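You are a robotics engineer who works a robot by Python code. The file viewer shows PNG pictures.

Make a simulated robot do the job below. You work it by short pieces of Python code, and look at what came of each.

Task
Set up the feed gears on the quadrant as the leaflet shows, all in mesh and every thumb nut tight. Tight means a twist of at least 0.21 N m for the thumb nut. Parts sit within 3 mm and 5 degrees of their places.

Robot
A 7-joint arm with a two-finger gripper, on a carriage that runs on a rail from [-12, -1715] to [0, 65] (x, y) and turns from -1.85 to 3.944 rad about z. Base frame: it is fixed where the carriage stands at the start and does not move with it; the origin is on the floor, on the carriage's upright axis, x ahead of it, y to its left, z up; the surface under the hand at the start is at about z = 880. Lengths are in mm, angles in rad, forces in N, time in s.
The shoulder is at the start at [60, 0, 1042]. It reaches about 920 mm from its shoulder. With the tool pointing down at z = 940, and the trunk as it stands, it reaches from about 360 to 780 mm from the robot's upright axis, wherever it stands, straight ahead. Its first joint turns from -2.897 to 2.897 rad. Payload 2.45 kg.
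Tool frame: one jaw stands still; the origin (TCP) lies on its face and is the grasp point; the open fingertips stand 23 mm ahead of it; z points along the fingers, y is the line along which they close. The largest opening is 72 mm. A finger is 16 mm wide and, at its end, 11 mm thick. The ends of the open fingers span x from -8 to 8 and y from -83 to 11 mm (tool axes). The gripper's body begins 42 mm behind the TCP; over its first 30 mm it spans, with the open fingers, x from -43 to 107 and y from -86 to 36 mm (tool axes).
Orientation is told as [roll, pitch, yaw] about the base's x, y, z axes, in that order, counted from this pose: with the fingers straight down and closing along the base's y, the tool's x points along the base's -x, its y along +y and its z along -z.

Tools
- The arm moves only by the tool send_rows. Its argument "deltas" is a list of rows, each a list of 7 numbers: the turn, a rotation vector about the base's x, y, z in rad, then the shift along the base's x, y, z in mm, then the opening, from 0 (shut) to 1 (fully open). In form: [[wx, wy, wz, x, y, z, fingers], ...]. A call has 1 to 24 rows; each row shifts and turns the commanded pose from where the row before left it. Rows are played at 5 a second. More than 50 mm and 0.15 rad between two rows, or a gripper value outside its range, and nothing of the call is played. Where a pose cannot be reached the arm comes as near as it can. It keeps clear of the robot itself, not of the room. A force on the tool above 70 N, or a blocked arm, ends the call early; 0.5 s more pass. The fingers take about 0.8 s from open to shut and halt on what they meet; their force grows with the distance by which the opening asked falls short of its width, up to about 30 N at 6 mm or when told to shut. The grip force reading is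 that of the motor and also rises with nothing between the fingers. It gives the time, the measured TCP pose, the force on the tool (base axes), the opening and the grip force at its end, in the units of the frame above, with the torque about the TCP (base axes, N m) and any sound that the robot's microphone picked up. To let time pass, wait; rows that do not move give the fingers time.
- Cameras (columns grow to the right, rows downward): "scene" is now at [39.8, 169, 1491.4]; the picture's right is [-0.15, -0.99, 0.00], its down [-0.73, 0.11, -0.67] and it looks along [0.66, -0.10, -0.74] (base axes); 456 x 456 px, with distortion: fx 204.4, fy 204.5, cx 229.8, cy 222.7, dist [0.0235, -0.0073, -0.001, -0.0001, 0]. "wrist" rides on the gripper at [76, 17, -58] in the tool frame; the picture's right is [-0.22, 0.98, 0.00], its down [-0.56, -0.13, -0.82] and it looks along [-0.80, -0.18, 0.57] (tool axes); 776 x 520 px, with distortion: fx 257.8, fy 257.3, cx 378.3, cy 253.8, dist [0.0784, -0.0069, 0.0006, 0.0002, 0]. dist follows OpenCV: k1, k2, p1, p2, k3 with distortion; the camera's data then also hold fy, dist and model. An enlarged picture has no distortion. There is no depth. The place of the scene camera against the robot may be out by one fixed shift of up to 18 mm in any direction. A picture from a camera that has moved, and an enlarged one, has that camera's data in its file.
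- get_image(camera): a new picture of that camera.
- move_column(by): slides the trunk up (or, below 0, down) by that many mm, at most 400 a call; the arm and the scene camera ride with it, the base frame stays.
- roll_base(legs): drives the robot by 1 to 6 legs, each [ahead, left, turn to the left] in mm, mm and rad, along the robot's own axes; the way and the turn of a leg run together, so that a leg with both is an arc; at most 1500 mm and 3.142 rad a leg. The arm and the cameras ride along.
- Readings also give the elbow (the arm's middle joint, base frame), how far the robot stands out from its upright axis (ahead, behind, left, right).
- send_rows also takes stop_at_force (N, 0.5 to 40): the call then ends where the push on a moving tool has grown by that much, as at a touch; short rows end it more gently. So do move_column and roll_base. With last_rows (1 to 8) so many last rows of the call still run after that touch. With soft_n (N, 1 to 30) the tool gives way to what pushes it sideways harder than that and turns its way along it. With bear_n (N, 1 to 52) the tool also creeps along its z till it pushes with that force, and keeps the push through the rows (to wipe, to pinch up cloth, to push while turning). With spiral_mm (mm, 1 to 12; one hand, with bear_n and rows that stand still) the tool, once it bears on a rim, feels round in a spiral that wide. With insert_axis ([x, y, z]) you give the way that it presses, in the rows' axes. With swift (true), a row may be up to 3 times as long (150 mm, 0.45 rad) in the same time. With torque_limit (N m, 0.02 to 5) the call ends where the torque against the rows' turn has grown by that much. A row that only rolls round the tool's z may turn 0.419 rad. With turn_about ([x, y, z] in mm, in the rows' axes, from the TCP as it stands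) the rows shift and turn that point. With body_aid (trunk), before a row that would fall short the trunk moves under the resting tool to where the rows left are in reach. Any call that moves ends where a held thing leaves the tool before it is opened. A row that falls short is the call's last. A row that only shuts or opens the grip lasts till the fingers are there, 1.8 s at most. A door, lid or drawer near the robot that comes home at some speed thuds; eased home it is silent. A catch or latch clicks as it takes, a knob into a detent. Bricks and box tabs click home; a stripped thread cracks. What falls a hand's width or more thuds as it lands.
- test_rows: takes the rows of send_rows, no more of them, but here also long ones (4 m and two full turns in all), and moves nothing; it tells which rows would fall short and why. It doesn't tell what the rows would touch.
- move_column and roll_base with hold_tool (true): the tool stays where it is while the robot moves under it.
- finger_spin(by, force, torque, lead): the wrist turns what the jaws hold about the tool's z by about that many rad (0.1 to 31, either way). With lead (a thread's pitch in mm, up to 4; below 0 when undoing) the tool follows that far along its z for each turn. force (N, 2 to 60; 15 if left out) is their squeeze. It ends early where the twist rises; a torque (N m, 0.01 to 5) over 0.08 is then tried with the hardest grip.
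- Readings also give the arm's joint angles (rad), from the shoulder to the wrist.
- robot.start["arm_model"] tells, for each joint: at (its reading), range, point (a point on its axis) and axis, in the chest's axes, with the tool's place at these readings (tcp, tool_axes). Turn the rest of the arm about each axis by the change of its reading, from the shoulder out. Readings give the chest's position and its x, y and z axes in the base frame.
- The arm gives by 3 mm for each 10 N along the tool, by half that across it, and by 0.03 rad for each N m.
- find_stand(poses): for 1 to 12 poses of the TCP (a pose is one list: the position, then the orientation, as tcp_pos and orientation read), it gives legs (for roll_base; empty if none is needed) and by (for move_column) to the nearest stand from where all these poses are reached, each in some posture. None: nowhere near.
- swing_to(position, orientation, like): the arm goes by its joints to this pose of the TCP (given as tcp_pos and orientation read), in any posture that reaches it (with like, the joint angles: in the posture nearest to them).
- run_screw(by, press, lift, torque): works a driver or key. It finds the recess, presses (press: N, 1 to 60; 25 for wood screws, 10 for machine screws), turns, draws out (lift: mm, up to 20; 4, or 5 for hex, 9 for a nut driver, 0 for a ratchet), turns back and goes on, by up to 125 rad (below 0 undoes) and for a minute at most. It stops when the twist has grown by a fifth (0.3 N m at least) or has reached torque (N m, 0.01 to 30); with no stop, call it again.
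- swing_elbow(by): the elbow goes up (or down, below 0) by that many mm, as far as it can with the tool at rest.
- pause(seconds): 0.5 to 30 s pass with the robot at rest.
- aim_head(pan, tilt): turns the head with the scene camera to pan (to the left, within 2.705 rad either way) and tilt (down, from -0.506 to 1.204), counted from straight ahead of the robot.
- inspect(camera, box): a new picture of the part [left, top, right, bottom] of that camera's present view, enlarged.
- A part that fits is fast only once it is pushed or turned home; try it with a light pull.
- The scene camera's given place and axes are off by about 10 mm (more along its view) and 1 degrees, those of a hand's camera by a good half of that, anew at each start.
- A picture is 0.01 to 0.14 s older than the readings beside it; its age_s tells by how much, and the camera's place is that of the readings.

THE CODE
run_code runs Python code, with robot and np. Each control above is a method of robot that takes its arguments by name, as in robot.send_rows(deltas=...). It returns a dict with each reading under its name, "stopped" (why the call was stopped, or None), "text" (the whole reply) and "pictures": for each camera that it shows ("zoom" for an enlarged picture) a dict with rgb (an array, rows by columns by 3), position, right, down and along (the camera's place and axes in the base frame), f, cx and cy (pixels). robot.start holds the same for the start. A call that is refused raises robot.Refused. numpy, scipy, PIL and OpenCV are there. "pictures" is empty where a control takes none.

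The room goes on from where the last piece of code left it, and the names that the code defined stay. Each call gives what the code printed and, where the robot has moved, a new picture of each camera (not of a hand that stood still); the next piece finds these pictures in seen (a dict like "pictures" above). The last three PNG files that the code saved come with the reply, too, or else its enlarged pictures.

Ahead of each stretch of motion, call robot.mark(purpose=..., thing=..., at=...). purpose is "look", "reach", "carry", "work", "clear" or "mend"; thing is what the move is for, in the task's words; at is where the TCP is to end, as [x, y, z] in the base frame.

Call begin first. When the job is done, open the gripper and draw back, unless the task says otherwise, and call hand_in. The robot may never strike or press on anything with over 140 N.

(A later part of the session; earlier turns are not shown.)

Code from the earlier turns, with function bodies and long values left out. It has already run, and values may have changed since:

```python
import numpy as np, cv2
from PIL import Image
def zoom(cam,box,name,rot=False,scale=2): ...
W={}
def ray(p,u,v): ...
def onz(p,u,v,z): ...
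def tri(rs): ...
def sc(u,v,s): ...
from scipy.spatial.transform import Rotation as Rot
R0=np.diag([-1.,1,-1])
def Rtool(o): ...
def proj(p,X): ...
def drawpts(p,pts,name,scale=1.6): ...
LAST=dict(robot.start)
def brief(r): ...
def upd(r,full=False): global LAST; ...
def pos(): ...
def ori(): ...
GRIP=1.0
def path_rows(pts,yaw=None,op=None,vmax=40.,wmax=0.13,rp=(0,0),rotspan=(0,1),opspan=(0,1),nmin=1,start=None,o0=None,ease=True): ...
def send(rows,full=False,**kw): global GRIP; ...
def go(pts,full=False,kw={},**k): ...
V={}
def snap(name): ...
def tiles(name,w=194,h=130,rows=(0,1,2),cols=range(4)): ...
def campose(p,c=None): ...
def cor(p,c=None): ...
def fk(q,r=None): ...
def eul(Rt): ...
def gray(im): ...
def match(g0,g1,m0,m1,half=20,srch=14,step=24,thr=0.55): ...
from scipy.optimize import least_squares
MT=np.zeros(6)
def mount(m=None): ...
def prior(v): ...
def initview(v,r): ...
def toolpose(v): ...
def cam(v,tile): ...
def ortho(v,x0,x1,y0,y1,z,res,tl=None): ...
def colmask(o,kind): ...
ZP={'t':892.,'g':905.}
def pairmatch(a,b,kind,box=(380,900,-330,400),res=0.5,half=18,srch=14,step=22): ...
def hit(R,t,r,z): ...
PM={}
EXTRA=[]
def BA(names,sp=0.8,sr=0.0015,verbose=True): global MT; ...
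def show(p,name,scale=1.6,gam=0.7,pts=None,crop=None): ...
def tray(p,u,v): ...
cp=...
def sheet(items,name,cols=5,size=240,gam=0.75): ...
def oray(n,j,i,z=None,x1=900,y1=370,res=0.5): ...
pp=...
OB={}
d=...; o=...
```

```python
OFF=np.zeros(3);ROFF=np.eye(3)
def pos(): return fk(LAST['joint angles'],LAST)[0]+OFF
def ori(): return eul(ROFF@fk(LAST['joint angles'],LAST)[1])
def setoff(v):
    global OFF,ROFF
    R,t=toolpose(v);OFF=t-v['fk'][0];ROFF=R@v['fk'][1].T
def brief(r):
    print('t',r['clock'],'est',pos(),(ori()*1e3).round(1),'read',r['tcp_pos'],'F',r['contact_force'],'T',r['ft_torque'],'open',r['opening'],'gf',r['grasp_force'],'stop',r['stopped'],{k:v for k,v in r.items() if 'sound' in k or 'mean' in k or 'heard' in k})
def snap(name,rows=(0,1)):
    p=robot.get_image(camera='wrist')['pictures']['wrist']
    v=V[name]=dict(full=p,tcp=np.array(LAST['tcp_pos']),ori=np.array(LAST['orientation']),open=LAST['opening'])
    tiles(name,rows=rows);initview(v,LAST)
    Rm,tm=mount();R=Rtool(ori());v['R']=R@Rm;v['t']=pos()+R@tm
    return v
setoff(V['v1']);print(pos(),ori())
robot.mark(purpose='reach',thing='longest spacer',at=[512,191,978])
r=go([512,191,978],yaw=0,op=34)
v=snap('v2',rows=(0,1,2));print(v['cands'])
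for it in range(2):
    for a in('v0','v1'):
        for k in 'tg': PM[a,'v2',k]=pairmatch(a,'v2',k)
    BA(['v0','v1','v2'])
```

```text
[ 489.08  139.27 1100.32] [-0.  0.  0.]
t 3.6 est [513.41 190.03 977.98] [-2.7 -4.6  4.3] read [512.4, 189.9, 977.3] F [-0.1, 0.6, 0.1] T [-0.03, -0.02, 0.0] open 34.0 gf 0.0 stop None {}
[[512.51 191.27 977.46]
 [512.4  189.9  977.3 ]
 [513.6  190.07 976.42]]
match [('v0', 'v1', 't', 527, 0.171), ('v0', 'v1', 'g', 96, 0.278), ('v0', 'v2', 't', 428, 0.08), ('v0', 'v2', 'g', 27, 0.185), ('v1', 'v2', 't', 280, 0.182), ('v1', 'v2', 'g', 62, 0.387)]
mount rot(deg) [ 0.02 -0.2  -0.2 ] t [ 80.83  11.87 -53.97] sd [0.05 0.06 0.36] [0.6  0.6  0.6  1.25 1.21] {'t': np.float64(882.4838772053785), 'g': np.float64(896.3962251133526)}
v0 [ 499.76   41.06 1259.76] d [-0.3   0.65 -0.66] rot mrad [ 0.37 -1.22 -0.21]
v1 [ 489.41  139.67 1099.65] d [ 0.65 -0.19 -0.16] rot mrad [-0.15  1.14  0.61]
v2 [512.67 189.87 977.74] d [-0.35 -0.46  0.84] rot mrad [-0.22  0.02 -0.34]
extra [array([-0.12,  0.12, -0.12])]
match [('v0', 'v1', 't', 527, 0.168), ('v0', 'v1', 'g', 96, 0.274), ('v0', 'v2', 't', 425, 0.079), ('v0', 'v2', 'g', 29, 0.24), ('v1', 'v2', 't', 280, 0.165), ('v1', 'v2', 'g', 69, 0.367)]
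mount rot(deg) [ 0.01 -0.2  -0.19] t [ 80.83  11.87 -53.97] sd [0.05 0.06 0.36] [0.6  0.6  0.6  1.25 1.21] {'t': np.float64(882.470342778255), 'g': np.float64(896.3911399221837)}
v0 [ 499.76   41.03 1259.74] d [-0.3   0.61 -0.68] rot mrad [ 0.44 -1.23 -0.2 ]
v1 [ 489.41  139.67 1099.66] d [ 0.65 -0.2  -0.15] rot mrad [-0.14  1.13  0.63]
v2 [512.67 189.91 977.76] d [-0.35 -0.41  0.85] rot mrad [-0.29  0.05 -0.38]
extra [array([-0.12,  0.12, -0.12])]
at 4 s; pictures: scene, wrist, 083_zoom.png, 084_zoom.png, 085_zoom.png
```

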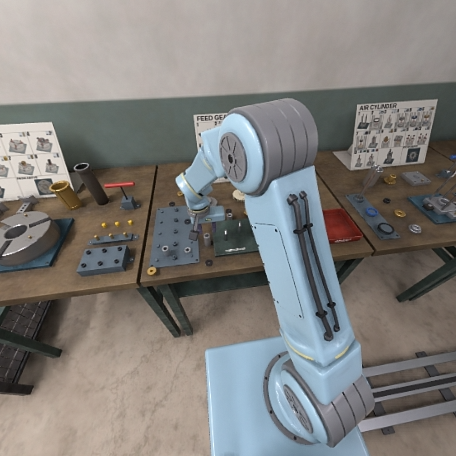

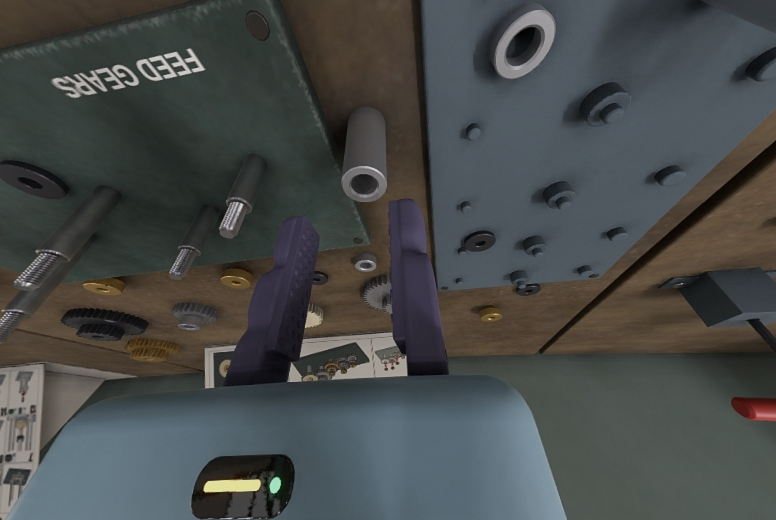

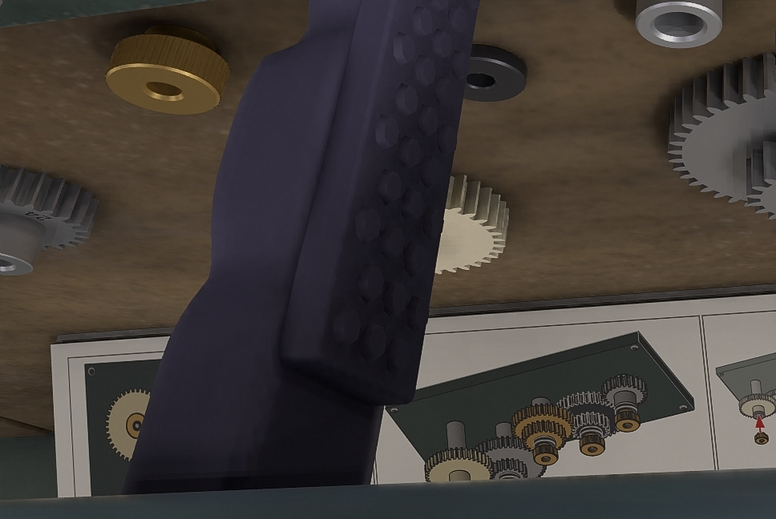

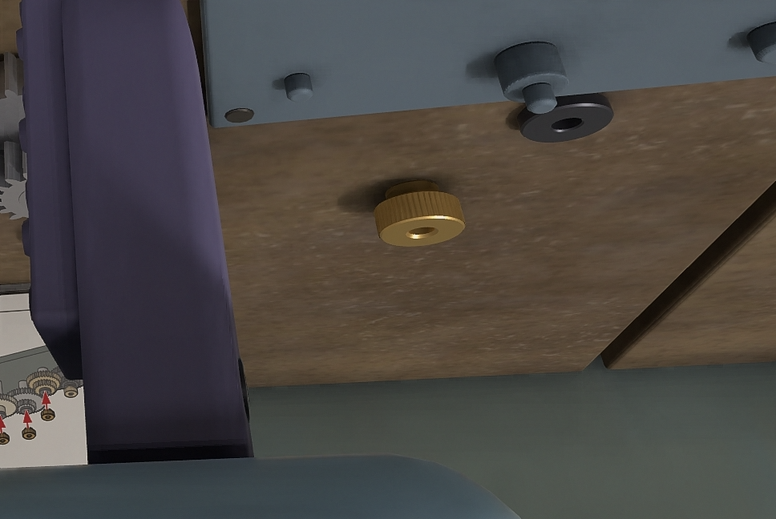

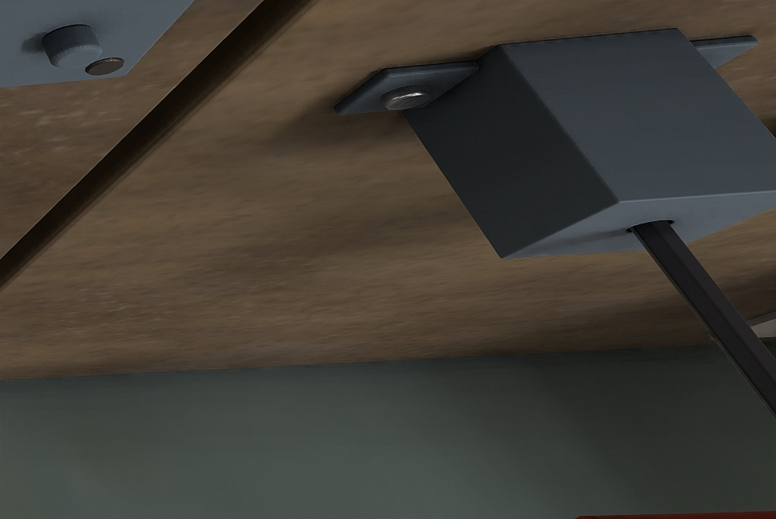

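```python
import matplotlib;matplotlib.use('Agg');import matplotlib.pyplot as plt
fig,ax=plt.subplots(1,3,figsize=(16,6))
for a_,(a,b) in zip(ax,(('v0','v1'),('v0','v2'),('v1','v2'))):
    for k,c in(('t','r'),('g','g')):
        q=PM[a,b,k];A=hit(V[a]['R'],V[a]['t'],q['ra'],ZP[k]);B=hit(V[b]['R'],V[b]['t'],q['rb'],ZP[k]);e=np.clip(B-A,-1,1)
        a_.quiver(-A[:,1],A[:,0],-e[:,1],e[:,0],color=c,angles='xy',scale_units='xy',scale=0.03,width=0.002)
    a_.set_title(a+b);a_.set_aspect('equal')
plt.tight_layout();plt.savefig('a.png');plt.close()
def crop(n,c,z,half,res=0.08,tl=None):
    v=V[n] if isinstance(n,str) else n
    return ortho(v,c[0]-half,c[0]+half,c[1]-half,c[1]+half,z,res,tl)
it=[]
for n in('v1','v2'):
    it.append((n+' XL',crop(n,(511,177),933.5,16)[0]))
    for k in('st1','st2','st3'):
        it.append((n+k,crop(n,OB[k],OB[k][2],10)[0]))
sheet(it,'b.png',cols=4,size=340)
```

```text
Traceback (most recent call last):
  File "code20", line 2, in <module>
    import matplotlib;matplotlib.use('Agg');import matplotlib.pyplot as plt
    ^^^^^^^^^^^^^^^^^
ModuleNotFoundError: No module named 'matplotlib'
at 4 s; pictures: none, as the robot has not moved
```

```python
def resplot(pairs,name):
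    ims=[]
    for a,b in pairs:
        im=np.full((520,730,3),255,np.uint8)
        for k,c in(('t',(200,0,0)),('g',(0,140,0))):
            if (a,b,k) not in PM: continue
            q=PM[a,b,k];A=hit(V[a]['R'],V[a]['t'],q['ra'],ZP[k]);B=hit(V[b]['R'],V[b]['t'],q['rb'],ZP[k]);e=np.clip(B-A,-1,1)*30
            for p_,d in zip(A,e):
                u,w=400-p_[1],900-p_[0];cv2.line(im,(int(u),int(w)),(int(u-d[1]),int(w-d[0])),c,1,cv2.LINE_AA);cv2.circle(im,(int(u),int(w)),1,(0,0,0),-1)
        cv2.putText(im,a+b,(5,20),0,0.6,(0,0,0));ims.append(im)
    if len(ims)%2: ims.append(ims[0]*0)
    Image.fromarray(np.vstack([np.hstack(ims[i:i+2]) for i in range(0,len(ims),2)])).save(name)
resplot((('v0','v1'),('v0','v2'),('v1','v2')),'a.png')
def crop(n,c,z,half,res=0.08,tl=None):
    v=V[n] if isinstance(n,str) else n
    return ortho(v,c[0]-half,c[0]+half,c[1]-half,c[1]+half,z,res,tl)
it=[]
for n in('v1','v2'):
    it.append((n+' XL',crop(n,(511,177),933.5,16)[0]))
    for k in('st1','st2','st3'):
        it.append((n+k,crop(n,OB[k],OB[k][2],10)[0]))
sheet(it,'b.png',cols=4,size=340)
```

```text
at 4 s; pictures: a.png, b.png
```

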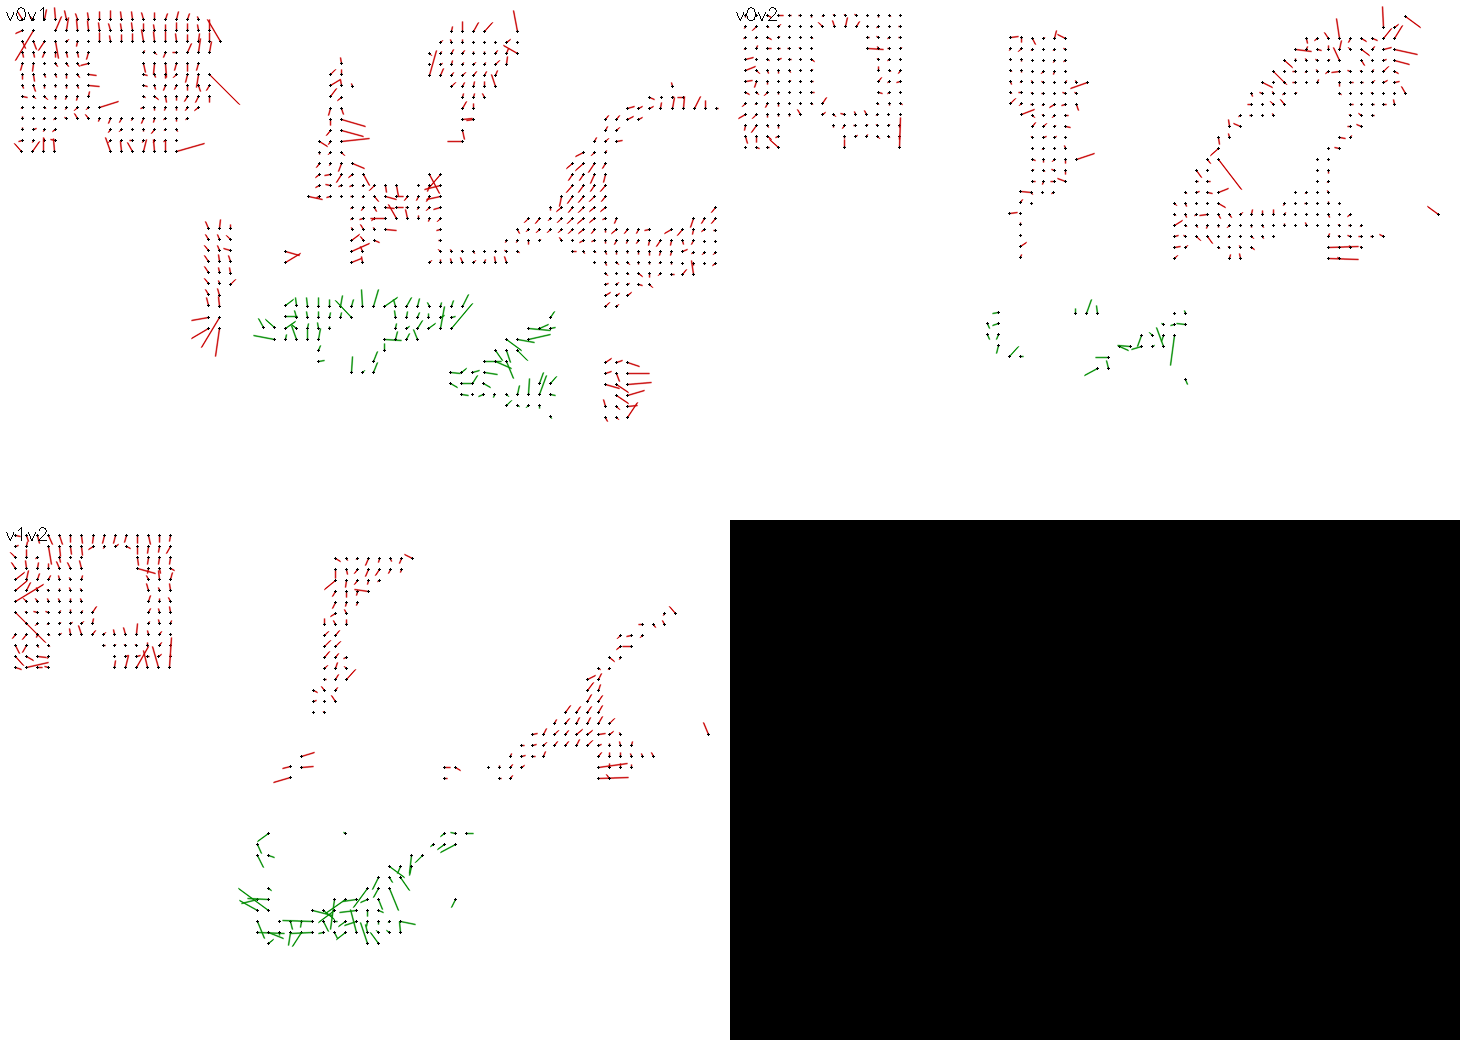

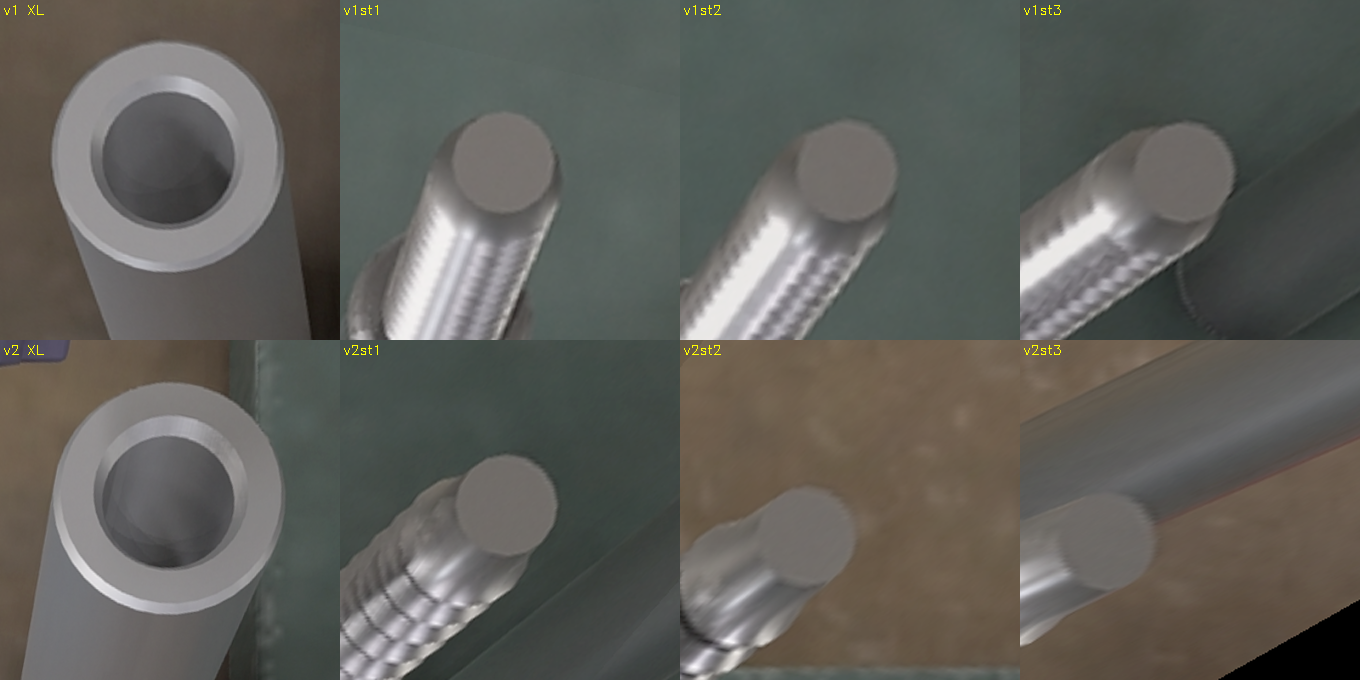

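```python
def fitc(n,c,z,r,srch=3.,tol=0.35,res=None,tl=None,arc=None,fixr=False,pol=0):
    """fit a level circle of about radius r near c at height z; returns centre, radius, rms, share, overlay"""
    res=res or max(0.05,r/150)
    half=r+srch+2
    im,xs,ys=crop(n,c,z,half,res,tl)
    f=cv2.GaussianBlur(np.sqrt(im.astype(np.float32))*16,(0,0),max(1.0,0.07/res))
    gx=cv2.Sobel(f,cv2.CV_32F,1,0)/8;gy=cv2.Sobel(f,cv2.CV_32F,0,1)/8
    th=np.linspace(0,2*np.pi,120,endpoint=False) if arc is None else np.radians(np.linspace(arc[0],arc[1],120))
    cs,sn=-np.sin(th),-np.cos(th)   # angle counted in the base frame from +x toward +y
    def rad(cu,cv_,rr):
        u=(cu+rr*cs).astype(np.float32);w=(cv_+rr*sn).astype(np.float32)
        sh=u.shape;u=u.reshape(-1,120);w=w.reshape(-1,120)
        a=cv2.remap(gx,u,w,cv2.INTER_LINEAR)*cs[:,None]+cv2.remap(gy,u,w,cv2.INTER_LINEAR)*sn[:,None]
        a=np.linalg.norm(a,axis=-1) if pol==0 else np.maximum(pol*a.sum(-1)/1.7,0)
        return a.reshape(sh)
    c0=half/res;stp=max(0.12/res,1)
    g=np.arange(-srch/res,srch/res+1e-6,stp);U,Wv=np.meshgrid(c0+g,c0+g)
    best=(-1,)
    for rr in ([r] if fixr else np.arange(r-tol*0.6,r+tol*0.61,0.1)):
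        s=np.sqrt(rad(U.reshape(-1,1),Wv.reshape(-1,1),rr/res)).mean(1);k=s.argmax()
        if s[k]>best[0]: best=(s[k],U.ravel()[k],Wv.ravel()[k],rr/res)
    x=np.array(best[1:])
    for w_ in(tol,tol*0.6):
        dr=np.arange(-w_/res,w_/res+.01,0.25)
        a=rad(x[0],x[1],(x[2]+dr)[:,None]);k=a.argmax(0);mx=a.max(0)
        ok=(k>0)&(k<len(dr)-1)&(mx>0.25*np.median(mx))
        pu=x[0]+(x[2]+dr[k])*cs;pv=x[1]+(x[2]+dr[k])*sn
        s=least_squares(lambda y:np.hypot(pu-y[0],pv-y[1])[ok]-(r/res if fixr else y[2]),x,loss='cauchy',f_scale=0.04/res);x=s.x
    e=s.fun*res
    ov=im.copy()
    for a,b in zip(pu[ok],pv[ok]): cv2.circle(ov,(int(round(a)),int(round(b))),0,(255,0,0),-1)
    cv2.circle(ov,(int(round(x[0])),int(round(x[1]))),2,(0,255,255),-1)
    return dict(c=np.array([xs[0]-res*x[1],ys[0]-res*x[0],z]),r=x[2]*res,med=np.median(abs(e)),share=(abs(e)<0.08).sum()/120,ov=ov,sc=best[0])
OBS={}
def addobs(k,n,f):
    v=V[n];OBS.setdefault(k,{})[n]=(f['c']-v['t'])@v['R']
def triob(k):
    rs=[]
    A=np.zeros((3,3));b=np.zeros(3)
    for n,r_ in OBS[k].items():
        d=V[n]['R']@r_;L=np.linalg.norm(d);d=d/L;M=(np.eye(3)-np.outer(d,d))/(0.1+L/2000)**2;A+=M;b+=M@V[n]['t'];rs.append((V[n]['t'],d))
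    x=np.linalg.solve(A,b)
    return x,np.array([np.linalg.norm(np.cross(d,x-o)) for o,d in rs])
it=[]
zs=dict(st1=951.6,st2=951.6,st3=965.6,st4=979.6,st5=993.6)
for n in('v0','v1','v2'):
    for k in zs:
        if (n,k) in(('v0','st1'),('v2','st5')): it.append(('',np.zeros((9,9,3))));continue
        f=fitc(n,OB[k],zs[k],2.95,srch=3.5);it.append((n+k,f['ov']));addobs(k,n,f)
        print(n,k,f['c'],round(f['r'],2),round(f['med'],3),round(f['share'],2))
for n in('v1','v2'):
    f=fitc(n,(512.5,177.2),933.5,7.2,srch=2);it.append((n+'XL',f['ov']));addobs('XL',n,f);print(n,f['c'],round(f['r'],2),round(f['med'],3),round(f['share'],2))
for k in OBS: print(k,*triob(k))
sheet(it,'a.png',cols=5,size=260)
```

```text
v0 st2 [543.1   53.22 951.6 ] 2.99 0.04 0.64
v0 st3 [512.71   8.71 965.6 ] 2.69 0.078 0.3
v0 st4 [548.48 -55.69 979.6 ] 2.94 0.03 0.63
v0 st5 [ 516.43 -103.49  993.6 ] 2.86 0.068 0.22
v1 st1 [513.43 109.44 951.6 ] 2.96 0.016 1.0
v1 st2 [543.38  53.08 951.6 ] 2.97 0.03 0.78
v1 st3 [517.15   3.79 965.6 ] 2.96 0.024 0.84
v1 st4 [544.77 -52.21 979.6 ] 2.64 0.068 0.27
v1 st5 [ 520.75 -108.72  993.6 ] 3.0 0.041 0.73
v2 st1 [513.29 109.21 951.6 ] 2.96 0.018 0.9
v2 st2 [539.36  56.94 951.6 ] 3.13 0.075 0.35
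v2 st3 [517.03   3.53 965.6 ] 2.96 0.029 0.7
v2 st4 [546.88 -50.93 979.6 ] 2.7 0.061 0.3
v1 [512.67 177.29 933.5 ] 7.26 0.013 0.75
v2 [512.64 176.94 933.5 ] 7.28 0.012 0.86
st2 [543.59  52.46 949.47] [0.79 1.01 0.88]
st3 [514.29   7.99 968.02] [2.35 1.96 1.1 ]
st4 [548.31 -55.73 977.86] [0.9  1.73 1.06]
st5 [ 516.14 -100.7   998.62] [1.27 1.08]
st1 [513.2  109.43 951.78] [0.13 0.09]
XL [512.29 177.12 934.02] [0.16 0.09]
at 4 s; pictures: a.png
```

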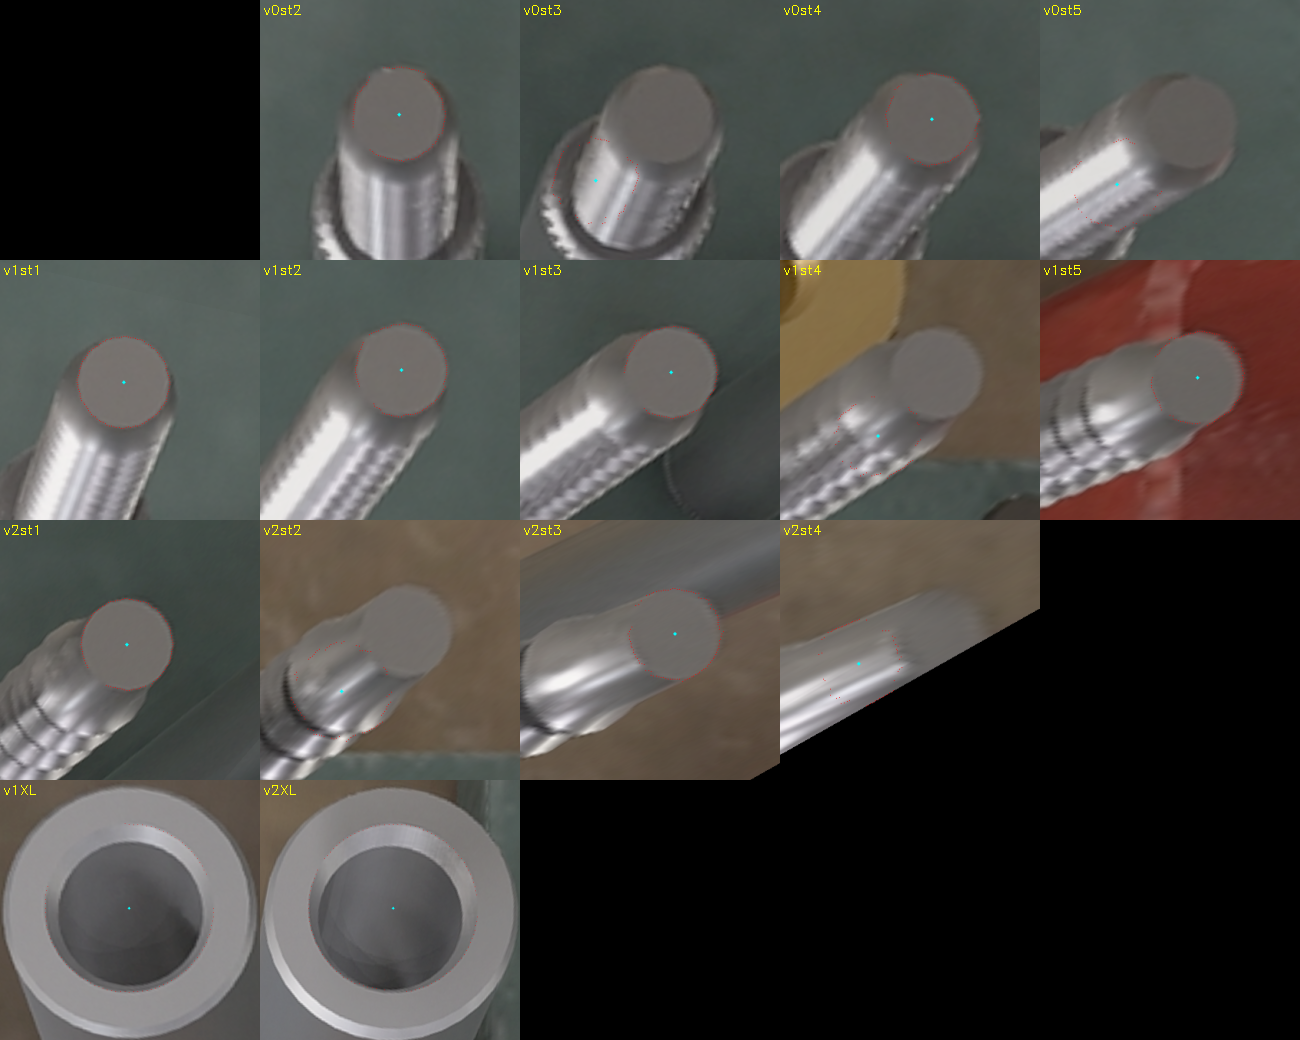

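```python
OB.update(st1=np.array([513.3,109.3,951.6]),st2=np.array([543.3,53.1,951.6]),st3=np.array([517.1,3.8,965.6]),st4=np.array([548.5,-55.8,979.6]),st5=np.array([520.75,-108.7,993.6]))
for k in zs: OBS[k]={}
for n in('v0','v1','v2'):
    for k in zs:
        if (n,k) in(('v0','st1'),('v2','st5'),('v2','st4')): continue
        f=fitc(n,OB[k],zs[k],2.96,srch=0.6,fixr=True,tol=0.25);addobs(k,n,f)
        print(n,k,f['c'],round(f['med'],3),round(f['share'],2))
for k in OBS: OB[k],e=triob(k);print(k,OB[k],e)
print([np.linalg.norm((OB[f'st{i}']-OB[f'st{i+1}'])[:2]).round(2) for i in range(1,5)],ZP)
f=fitc('v2',OB['XL'],934,10.4,srch=.5);print(f['c'],f['r'],f['share'])
f=fitc('v2',OB['XL'],933,6.25,srch=.5);print(f['c'],f['r'],f['share'])
print(pos())
```

```text
v0 st2 [543.05  53.24 951.6 ] 0.028 0.68
v0 st3 [516.82   4.06 965.6 ] 0.031 0.57
v0 st4 [548.49 -55.69 979.6 ] 0.038 0.71
v0 st5 [ 520.42 -108.28  993.6 ] 0.034 0.77
v1 st1 [513.43 109.44 951.6 ] 0.025 1.0
v1 st2 [543.37  53.07 951.6 ] 0.03 0.79
v1 st3 [517.15   3.79 965.6 ] 0.026 0.82
v1 st4 [548.83 -55.99 979.6 ] 0.033 0.68
v1 st5 [ 520.72 -108.72  993.6 ] 0.04 0.64
v2 st1 [513.28 109.22 951.6 ] 0.015 0.91
v2 st2 [543.31  52.75 951.6 ] 0.033 0.68
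v2 st3 [517.02   3.54 965.6 ] 0.027 0.72
st2 [543.03  53.23 951.88] [0.07 0.13 0.07]
st3 [516.86   4.05 965.82] [0.1  0.15 0.07]
st4 [548.42 -55.52 980.  ] [0.1  0.08]
st5 [ 520.36 -108.05  994.02] [0.08 0.06]
st1 [513.21 109.42 951.77] [0.13 0.09]
XL [512.29 177.12 934.02] [0.16 0.09]
[np.float64(63.62), np.float64(55.71), np.float64(67.42), np.float64(59.56)] {'t': np.float64(882.470342778255), 'g': np.float64(896.3911399221837)}
[512.23 177.06 934.  ] 10.334680238538319 0.9083333333333333
[512.21 177.08 933.  ] 6.240938037251164 0.8833333333333333
[513.41 190.03 977.98]
at 4 s; pictures: none, as the robot has not moved
```

```python
def tri_obs(P,k):
    A=np.zeros((3,3));b=np.zeros(3);rs=[]
    for n,r_ in OBS[k].items():
        if n not in P: continue
        d=P[n][0]@r_;L=np.linalg.norm(d);d=d/L;w=1/(0.04+L/3000);M=(np.eye(3)-np.outer(d,d))*w*w;A+=M;b+=M@P[n][1];rs.append((P[n][1],d,w))
    if len(rs)<2: return None,np.zeros(0)
    x=np.linalg.solve(A,b)
    e=np.concatenate([np.cross(d,x-o)*w for o,d,w in rs])
    return x,np.sign(e)*np.sqrt(4*np.log1p(e*e/4))
def ex_pts(P,m,z):
    X={};E=[]
    for k in OBS:
        X[k],e=tri_obs(P,k);E.append(e)
    d=sum(np.linalg.norm((X[f'st{i}']-X[f'st{i+1}'])[:2]) for i in range(1,5))
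    return np.r_[(d-248.2)/0.4,np.concatenate(E)]
EXTRA[:]=[ex_pts,lambda P,m,z:(mount(m)[1]-np.array([80.9,11.8,-53.9]))/0.6]
def BAq(names,**k):
    ex=EXTRA[:];BA(names,verbose=False,**k)
    print('mount',np.degrees(MT[:3]),mount()[1],{a:round(float(b),2) for a,b in ZP.items()})
    for n in names[-6:]:
        R,t=toolpose(V[n]);print(n,t,'d',t-V[n]['tp'],'fk',t-V[n]['fk'][0],'rot',1e3*Rot.from_matrix(R@V[n]['Rp'].T).as_rotvec(),'ori',1e3*eul(R))
    for k in OBS:
        if len(OBS[k])>1: OB[k],e=triob(k)
    print({k:OB[k].round(2).tolist() for k in OBS if k.startswith('st')},[float(np.linalg.norm((OB[f'st{i}']-OB[f'st{i+1}'])[:2]).round(2)) for i in range(1,5)])
BAq(['v0','v1','v2']);print(OB['XL']);setoff(V['v2']);print(pos())
```

```text
mount [ 0.01 -0.21 -0.2 ] [ 80.83  11.87 -53.97] {'t': 880.69, 'g': 894.69}
v0 [ 499.76   40.48 1260.66] d [-0.3   0.07  0.24] fk [-0.59  0.46  0.9 ] rot [ 0.47 -1.26 -0.21] ori [ 0.33 -0.63  0.02]
v1 [ 489.32  139.75 1099.57] d [ 0.56 -0.11 -0.24] fk [0.05 0.44 0.8 ] rot [-0.13  1.07  0.67] ori [0.03 4.25 1.02]
v2 [512.77 190.37 976.92] d [-0.26  0.04  0.02] fk [-0.83  0.3   0.5 ] rot [-0.33  0.14 -0.41] ori [-2.35 -3.82  1.92]
{'st2': [543.85, 52.74, 950.54], 'st3': [517.51, 3.25, 964.57], 'st4': [549.29, -56.71, 978.82], 'st5': [521.05, -109.57, 992.92], 'st1': [513.84, 109.29, 950.42]} [64.02, 56.06, 67.85, 59.93]
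[512.91 177.42 932.55]
[512.77 190.37 976.92]
at 4 s; pictures: none, as the robot has not moved
```

```python
def handview(tl):
    Rm,tm=mount();return dict(R=R0@Rm,t=R0@tm,tiles=tl)
def hz(box=(290,150,419,236)):
    return robot.inspect(camera='wrist',box=list(box))['pictures']['zoom']
def close(shift=(0,0,0),g=0.):
    return send([[0,0,0,*shift,GRIP],[0,0,0,0,0,0,g]] if np.any(shift) else [[0,0,0,0,0,0,g]])
robot.mark(purpose='reach',thing='longest spacer',at=[512.9,188.7,943.6])
rows=path_rows([[512.9,190.2,950],[512.9,188.9,943.6]],yaw=0,vmax=15)
r=send(np.vstack([rows,[0,0,0,0,0,0,0]]))
p=hz((300,170,429,256));show(p,'a.png')
hv=handview([p])
f=fitc(hv,(0,-11),-11,7.3,srch=2);print(f['c'],f['r'],f['share']);Image.fromarray(f['ov']).save('b.png')
```

```text
t 5.3 est [513.02 189.53 942.99] [-2.1 -2.5 -6.9] read [514.1, 189.5, 944.4] F [0.3, -1.0, 0.0] T [-0.01, 0.01, 0.02] open 20.7 gf 29.6 stop None {}
[  0.53 -10.94 -11.  ] 7.335917286938859 0.8666666666666667
at 5 s; pictures: scene, wrist, a.png, b.png
```

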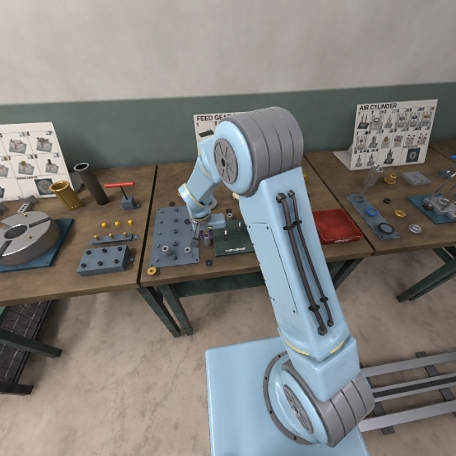

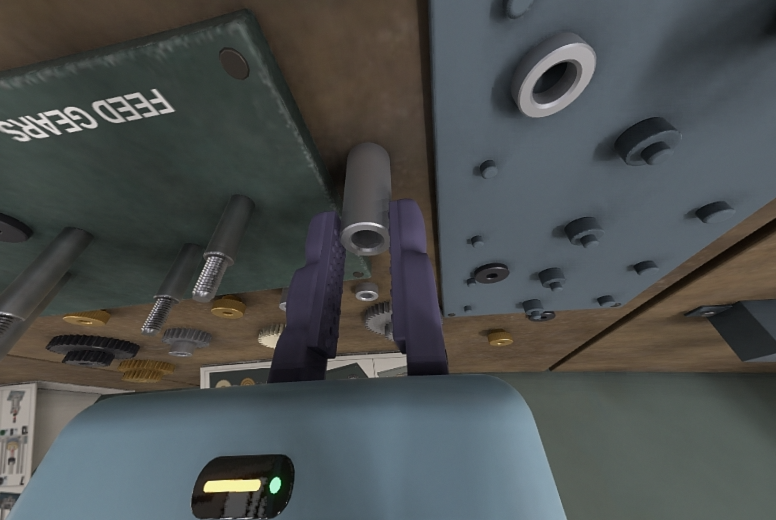

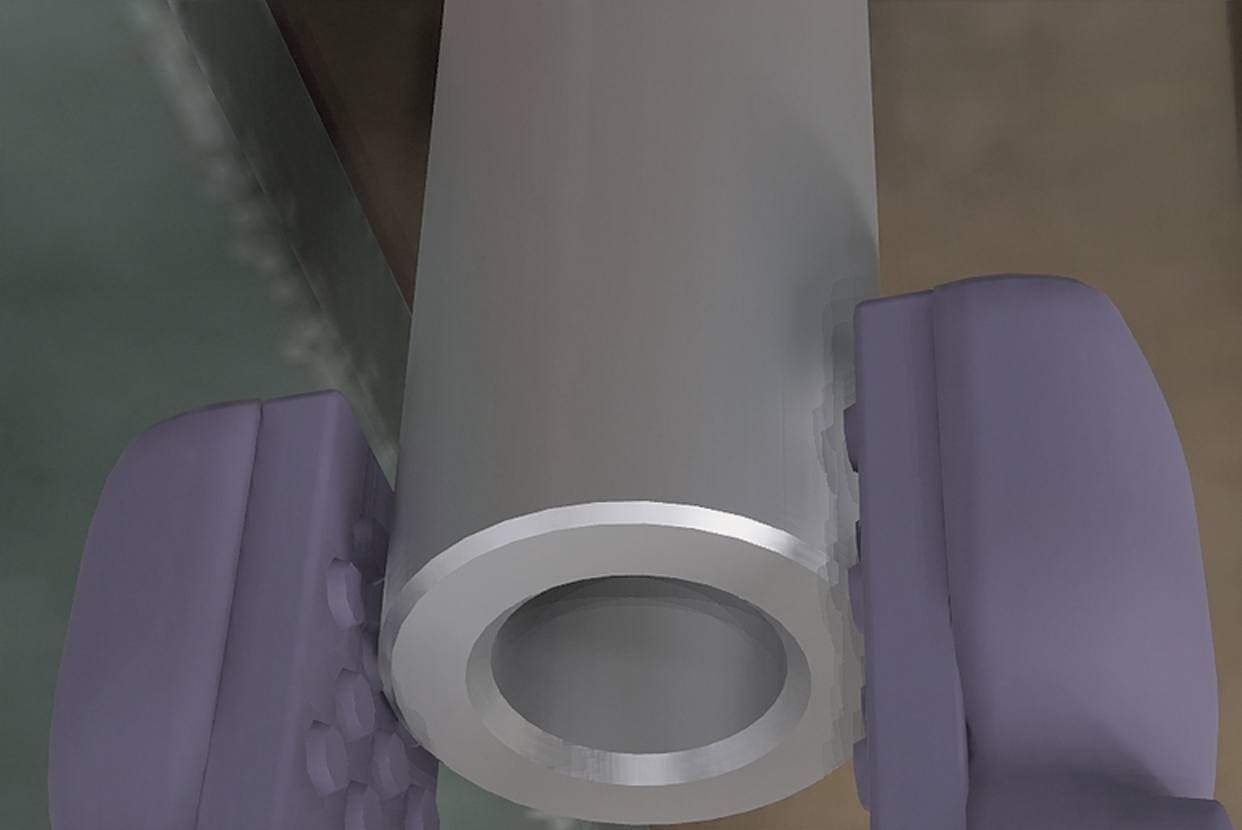

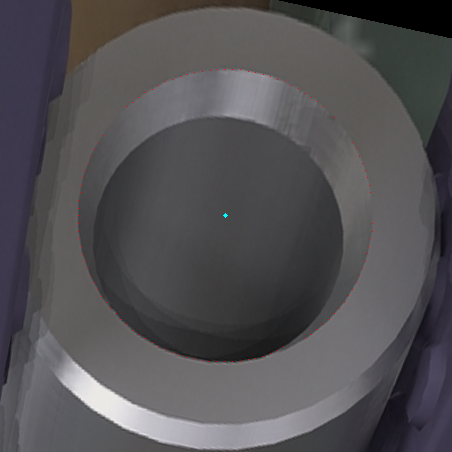

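```python
def chaikin(pts,start=None,it=2):
    P=np.array([pos() if start is None else start]+[np.array(p,float) for p in pts])
    for _ in range(it):
        Q=[P[0]]
        for i in range(len(P)-1):
            if i>0: Q.append(.75*P[i]+.25*P[i+1])
            if i<len(P)-2: Q.append(.25*P[i]+.75*P[i+1])
        Q.append(P[-1]);P=np.array(Q)
    return list(P[1:])
REF=['v0','v1','v2']
def locate(n,studs=(),refs=None,its=2,verbose=True,pts=()):
    """pose of one view against the fixed map"""
    v=V[n];refs=refs or REF;ov=[]
    for it in range(its):
        for a in refs:
            for k in 'tg': PM[a,n,k]=pairmatch(a,n,k,box=BOX)
        ms=[PM[a,n,k] for a in refs for k in 'tg' if len(PM[a,n,k]['ra'])]
        XA=np.concatenate([hit(V[m['a']]['R'],V[m['a']]['t'],m['ra'],ZP[m['k']]) for m in ms]);RB=np.concatenate([m['rb'] for m in ms])
        sg=np.full(len(XA),0.3);nm=len(XA)
        if it==its-1:
            for k in list(studs)+list(pts):
                kk,rr=(k,2.98) if isinstance(k,str) else k
                f=fitc(n,OB[kk],OB[kk][2],rr,srch=0.8,fixr=True,tol=0.25);ov.append((n+kk,f['ov']))
                if verbose: print(' ',kk,f['c']-OB[kk],round(f['share'],2))
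                if f['share']>0.45:
                    addobs(kk,n,f);XA=np.r_[XA,[OB[kk]]];RB=np.r_[RB,[OBS[kk][n]]];sg=np.r_[sg,0.05]
        R_,t_=v['R'],v['t'];Rm,tm=mount()
        def res(x,raw=False):
            R=Rot.from_rotvec(x[:3]*1e-2).as_matrix()@R_;t=t_+x[3:]
            e=(hit(R,t,RB,XA[:,2])-XA)[:,:2]
            if raw: return e
            e=e/sg[:,None];nn=np.linalg.norm(e,axis=1,keepdims=True)+1e-9;cc=np.where(sg<0.1,25,1)[:,None];e=e/nn*np.sqrt(cc*np.log1p(nn**2/cc))
            Rt=R@Rm.T
            return np.r_[e.ravel(),Rot.from_matrix(Rt@v['Rp'].T).as_rotvec()/0.002,(t-Rt@tm-v['tp'])/1.0]
        s=least_squares(res,np.zeros(6));v['R']=Rot.from_rotvec(s.x[:3]*1e-2).as_matrix()@R_;v['t']=t_+s.x[3:]
    e=res(s.x,True);sd=np.sqrt(np.diag(np.linalg.inv(s.jac.T@s.jac)))
    R,t=toolpose(v);setoff(v)
    if verbose: print(n,'matches',nm,'med',np.median(np.linalg.norm(e[:nm],axis=1)).round(2),'pts',e[nm:].round(2).tolist(),'sd',sd[3:],'\n  tool',t,(1e3*eul(R)).round(1),'d',t-v['tp'],'fk',t-v['fk'][0],'rot',1e3*Rot.from_matrix(R@v['Rp'].T).as_rotvec())
    return ov
BOX=(380,900,-380,420)
robot.mark(purpose='carry',thing='longest spacer',at=[520.8,-98.6,1065])
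r=go(chaikin([[513,189.5,1040],[516,90,1072],[520.8,-98.6,1065]]),yaw=0)
v=snap('v3');ov=locate('v3',studs=('st3','st4'))
p=hz((300,130,429,216));p2=hz((300,185,429,271));hv=handview([p,p2])
f=fitc(hv,(0,-11),-10.8,7.3,srch=2);print(f['c'],f['r'],f['share'])
f2=fitc(hv,(0,-11),-62.2,11,srch=2,arc=(130,205),fixr=True);print(f2['c'],f2['share'])
sheet(ov+[('top',f['ov']),('bot',f2['ov'])],'a.png',cols=4,size=340)
```

```text
t 8.2 est [ 520.07  -99.57 1064.81] [-0.8  4.2 -2.1] read [520.9, -98.4, 1066.1] F [-0.5, 0.2, 0.0] T [0.02, 0.03, 0.0] open 20.7 gf 29.5 stop None {}
  st3 [-0.11  0.    0.  ] 0.98
  st4 [-0.15 -0.18  0.  ] 1.0
v3 matches 1081 med 0.11 pts [[-0.07, 0.04], [-0.11, -0.16]] sd [0.03 0.03 0.04] 
  tool [ 521.58  -98.77 1065.26] [-0.2  2.9  1.2] d [1.03 0.05 0.38] fk [0.68 1.1  0.95] rot [-0.13 -0.56  0.79]
[  0.32 -10.88 -10.8 ] 7.311792582815052 0.85
[ -0.07 -10.95 -62.2 ] 0.8666666666666667
at 8 s; pictures: scene, wrist, a.png
```

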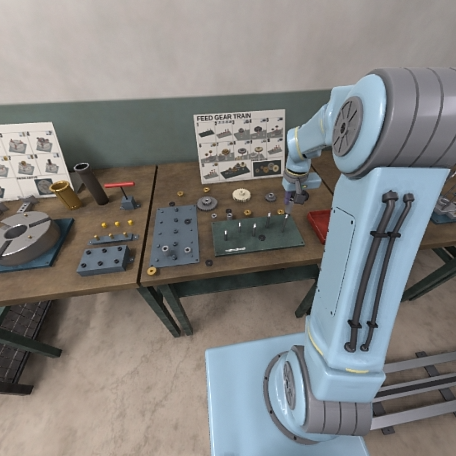

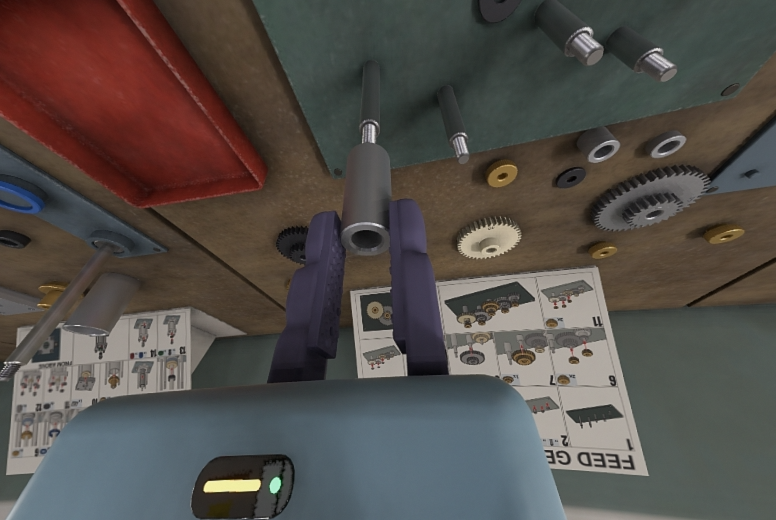

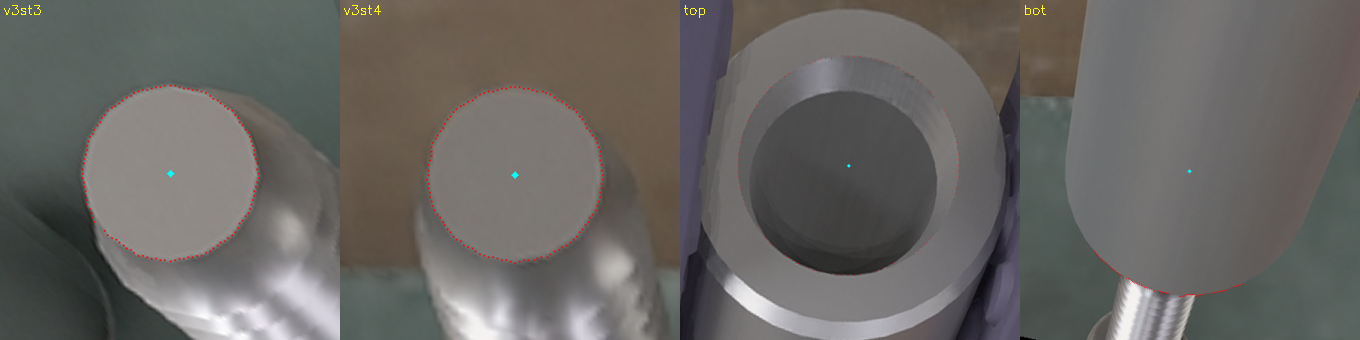

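```python
p=zoom('scene',[190,110,292,188],'leaf.png',scale=2.4)
robot.mark(purpose='carry',thing='longest spacer',at=[521,-98.6,957.5])
def line(pts,v=10.,g=None,dw=(0,0,0)):
    """straight rows through pts at v mm a row; the turn dw goes with the first leg"""
    P=[pos()]+[np.array(p,float) for p in pts];rows=[]
    for i,(a,b) in enumerate(zip(P[:-1],P[1:])):
        n=max(1,int(np.ceil(np.linalg.norm(b-a)/v)))
        rows+=[[*(np.array(dw)/n*(i==0)),*((b-a)/n),GRIP if g is None else g]]*n
    return np.array(rows)
r=send(line([[521.05,-98.62,1050],[521.0,-98.62,957.2]],v=10),stop_at_force=10,full=True);brief(r)
```

```text
clock: 12.8
tcp_pos: [519.7, -98.9, 958.1]
orientation: [0.005, 0.002, 0.002]
contact_force: [0.7, -3.2, 1.0]
ft_torque: [-0.1, -0.01, 0.0]
opening: 20.7
grasp_force: 29.8
joint angles: [0.201, 0.538, -0.016, 1.941, -0.185, 0.775, -0.428]
elbow: [297.1, -46.5, 1369.8]
joints allow a turn about the tool's z of: [5.585, -3.316]
trunk travel left (down, up): [-525.0, 65.0]
robot x, y, heading: [2.4, 0.5, 0.001]
stands out: [579.0, 228.0, 276.0, 1925.0]
chest position: [1.0, -1.1, 1041.0]
chest axes: [[1.0, -0.0001, 0.0], [0.0001, 1.0, 0.0002], [0.0, -0.0002, 1.0]]
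head pan, tilt: [-0.155, 0.836]
t 12.8 est [520.69 -98.97 957.3 ] [3.3 3.  0.7] read [519.7, -98.9, 958.1] F [0.7, -3.2, 1.0] T [-0.1, -0.01, 0.0] open 20.7 gf 29.8 stop None {}
at 13 s; pictures: scene, wrist, leaf.png
```

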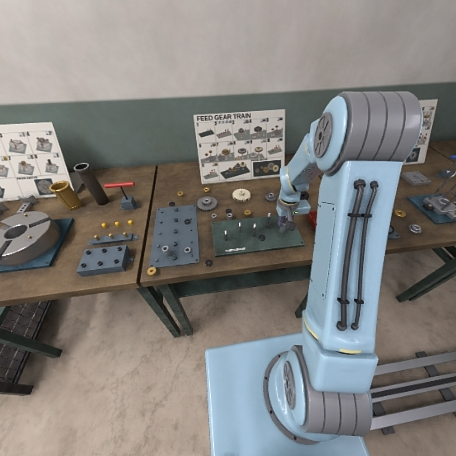

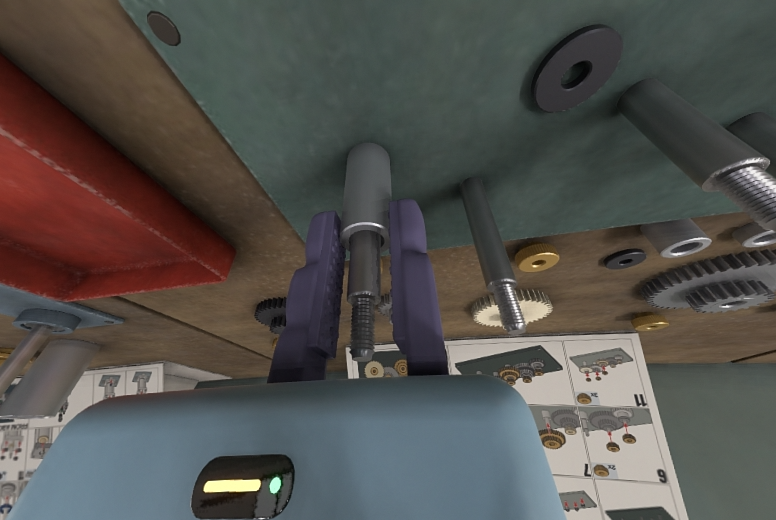

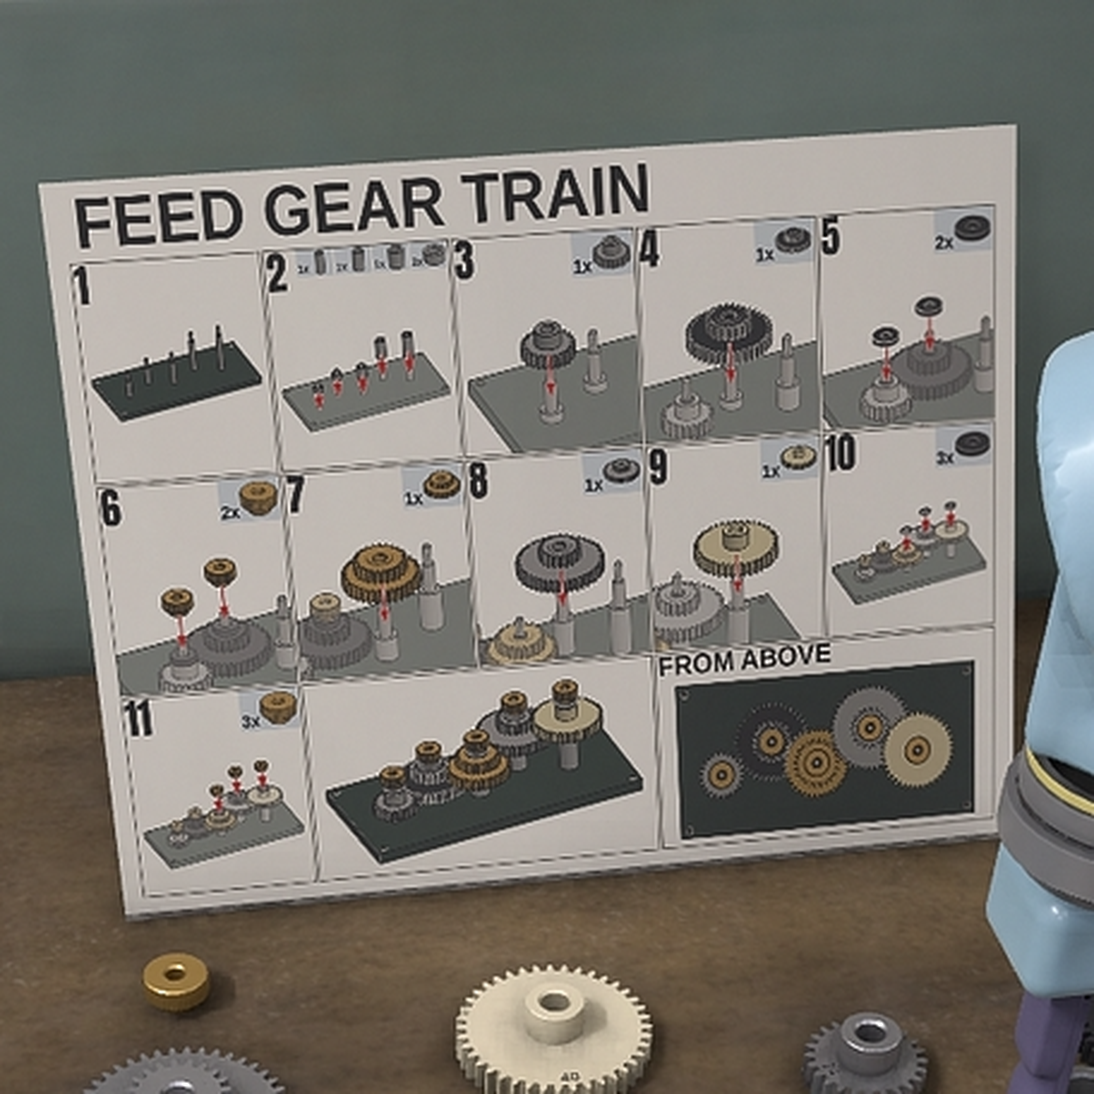

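```python
REF=['v0','v1','v2','v3']
BAq(REF);setoff(V['v3'])
zt=ZP['t'];zg=ZP['g']
G=dict(S1=(647.5,141,zt+10),M=(628,78,zt+24),wB=(672.5,77,zt+4),wQ=(500,-25,zg+4),wBlue=(630,250,zt+10),wL=(752.5,318.5,zt+4),nA=(642,1.5,zt+16),nR=(624,-136,zt+16),nB=(818,162,zt+16),nC=(806,281,zt+16),cream=(763,4,zt+26),grey=(726.5,165,zt+26),black=(724,-259,zt+26),small=(724,-122,zt+26),brass=(840,-305,zt+26),S2=(487,255,zt+16))
it=[]
for k,c in G.items():
    n='v2' if k=='S2' else 'v0'
    it.append((k,crop(n,c,c[2],20,res=0.15)[0]))
sheet(it,'a.png',cols=5,size=266)
```

```text
mount [ 0.02 -0.21 -0.03] [ 80.83  11.87 -53.98] {'t': 880.87, 'g': 894.85}
v0 [ 499.51   40.54 1260.46] d [-0.55  0.13  0.04] fk [-0.84  0.51  0.7 ] rot [ 0.5  -0.88 -0.42] ori [ 0.36 -0.26 -0.2 ]
v1 [ 489.28  139.73 1099.43] d [ 0.52 -0.14 -0.38] fk [0.01 0.42 0.67] rot [-0.13  1.08  0.45] ori [0.04 4.26 0.8 ]
v2 [512.88 190.21 976.95] d [-0.15 -0.12  0.05] fk [-0.72  0.14  0.52] rot [-0.28  0.28 -0.67] ori [-2.3  -3.68  1.67]
v3 [ 520.72  -98.69 1065.2 ] d [0.18 0.13 0.32] fk [-0.18  1.19  0.89] rot [-0.08 -0.52  0.65] ori [-0.17  2.93  1.03]
{'st2': [543.37, 52.38, 950.65], 'st3': [516.87, 3.05, 964.67], 'st4': [548.51, -57.09, 978.72], 'st5': [520.11, -109.75, 992.95], 'st1': [513.55, 108.98, 950.55]} [63.97, 56.0, 67.96, 59.82]
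at 13 s; pictures: a.png
```

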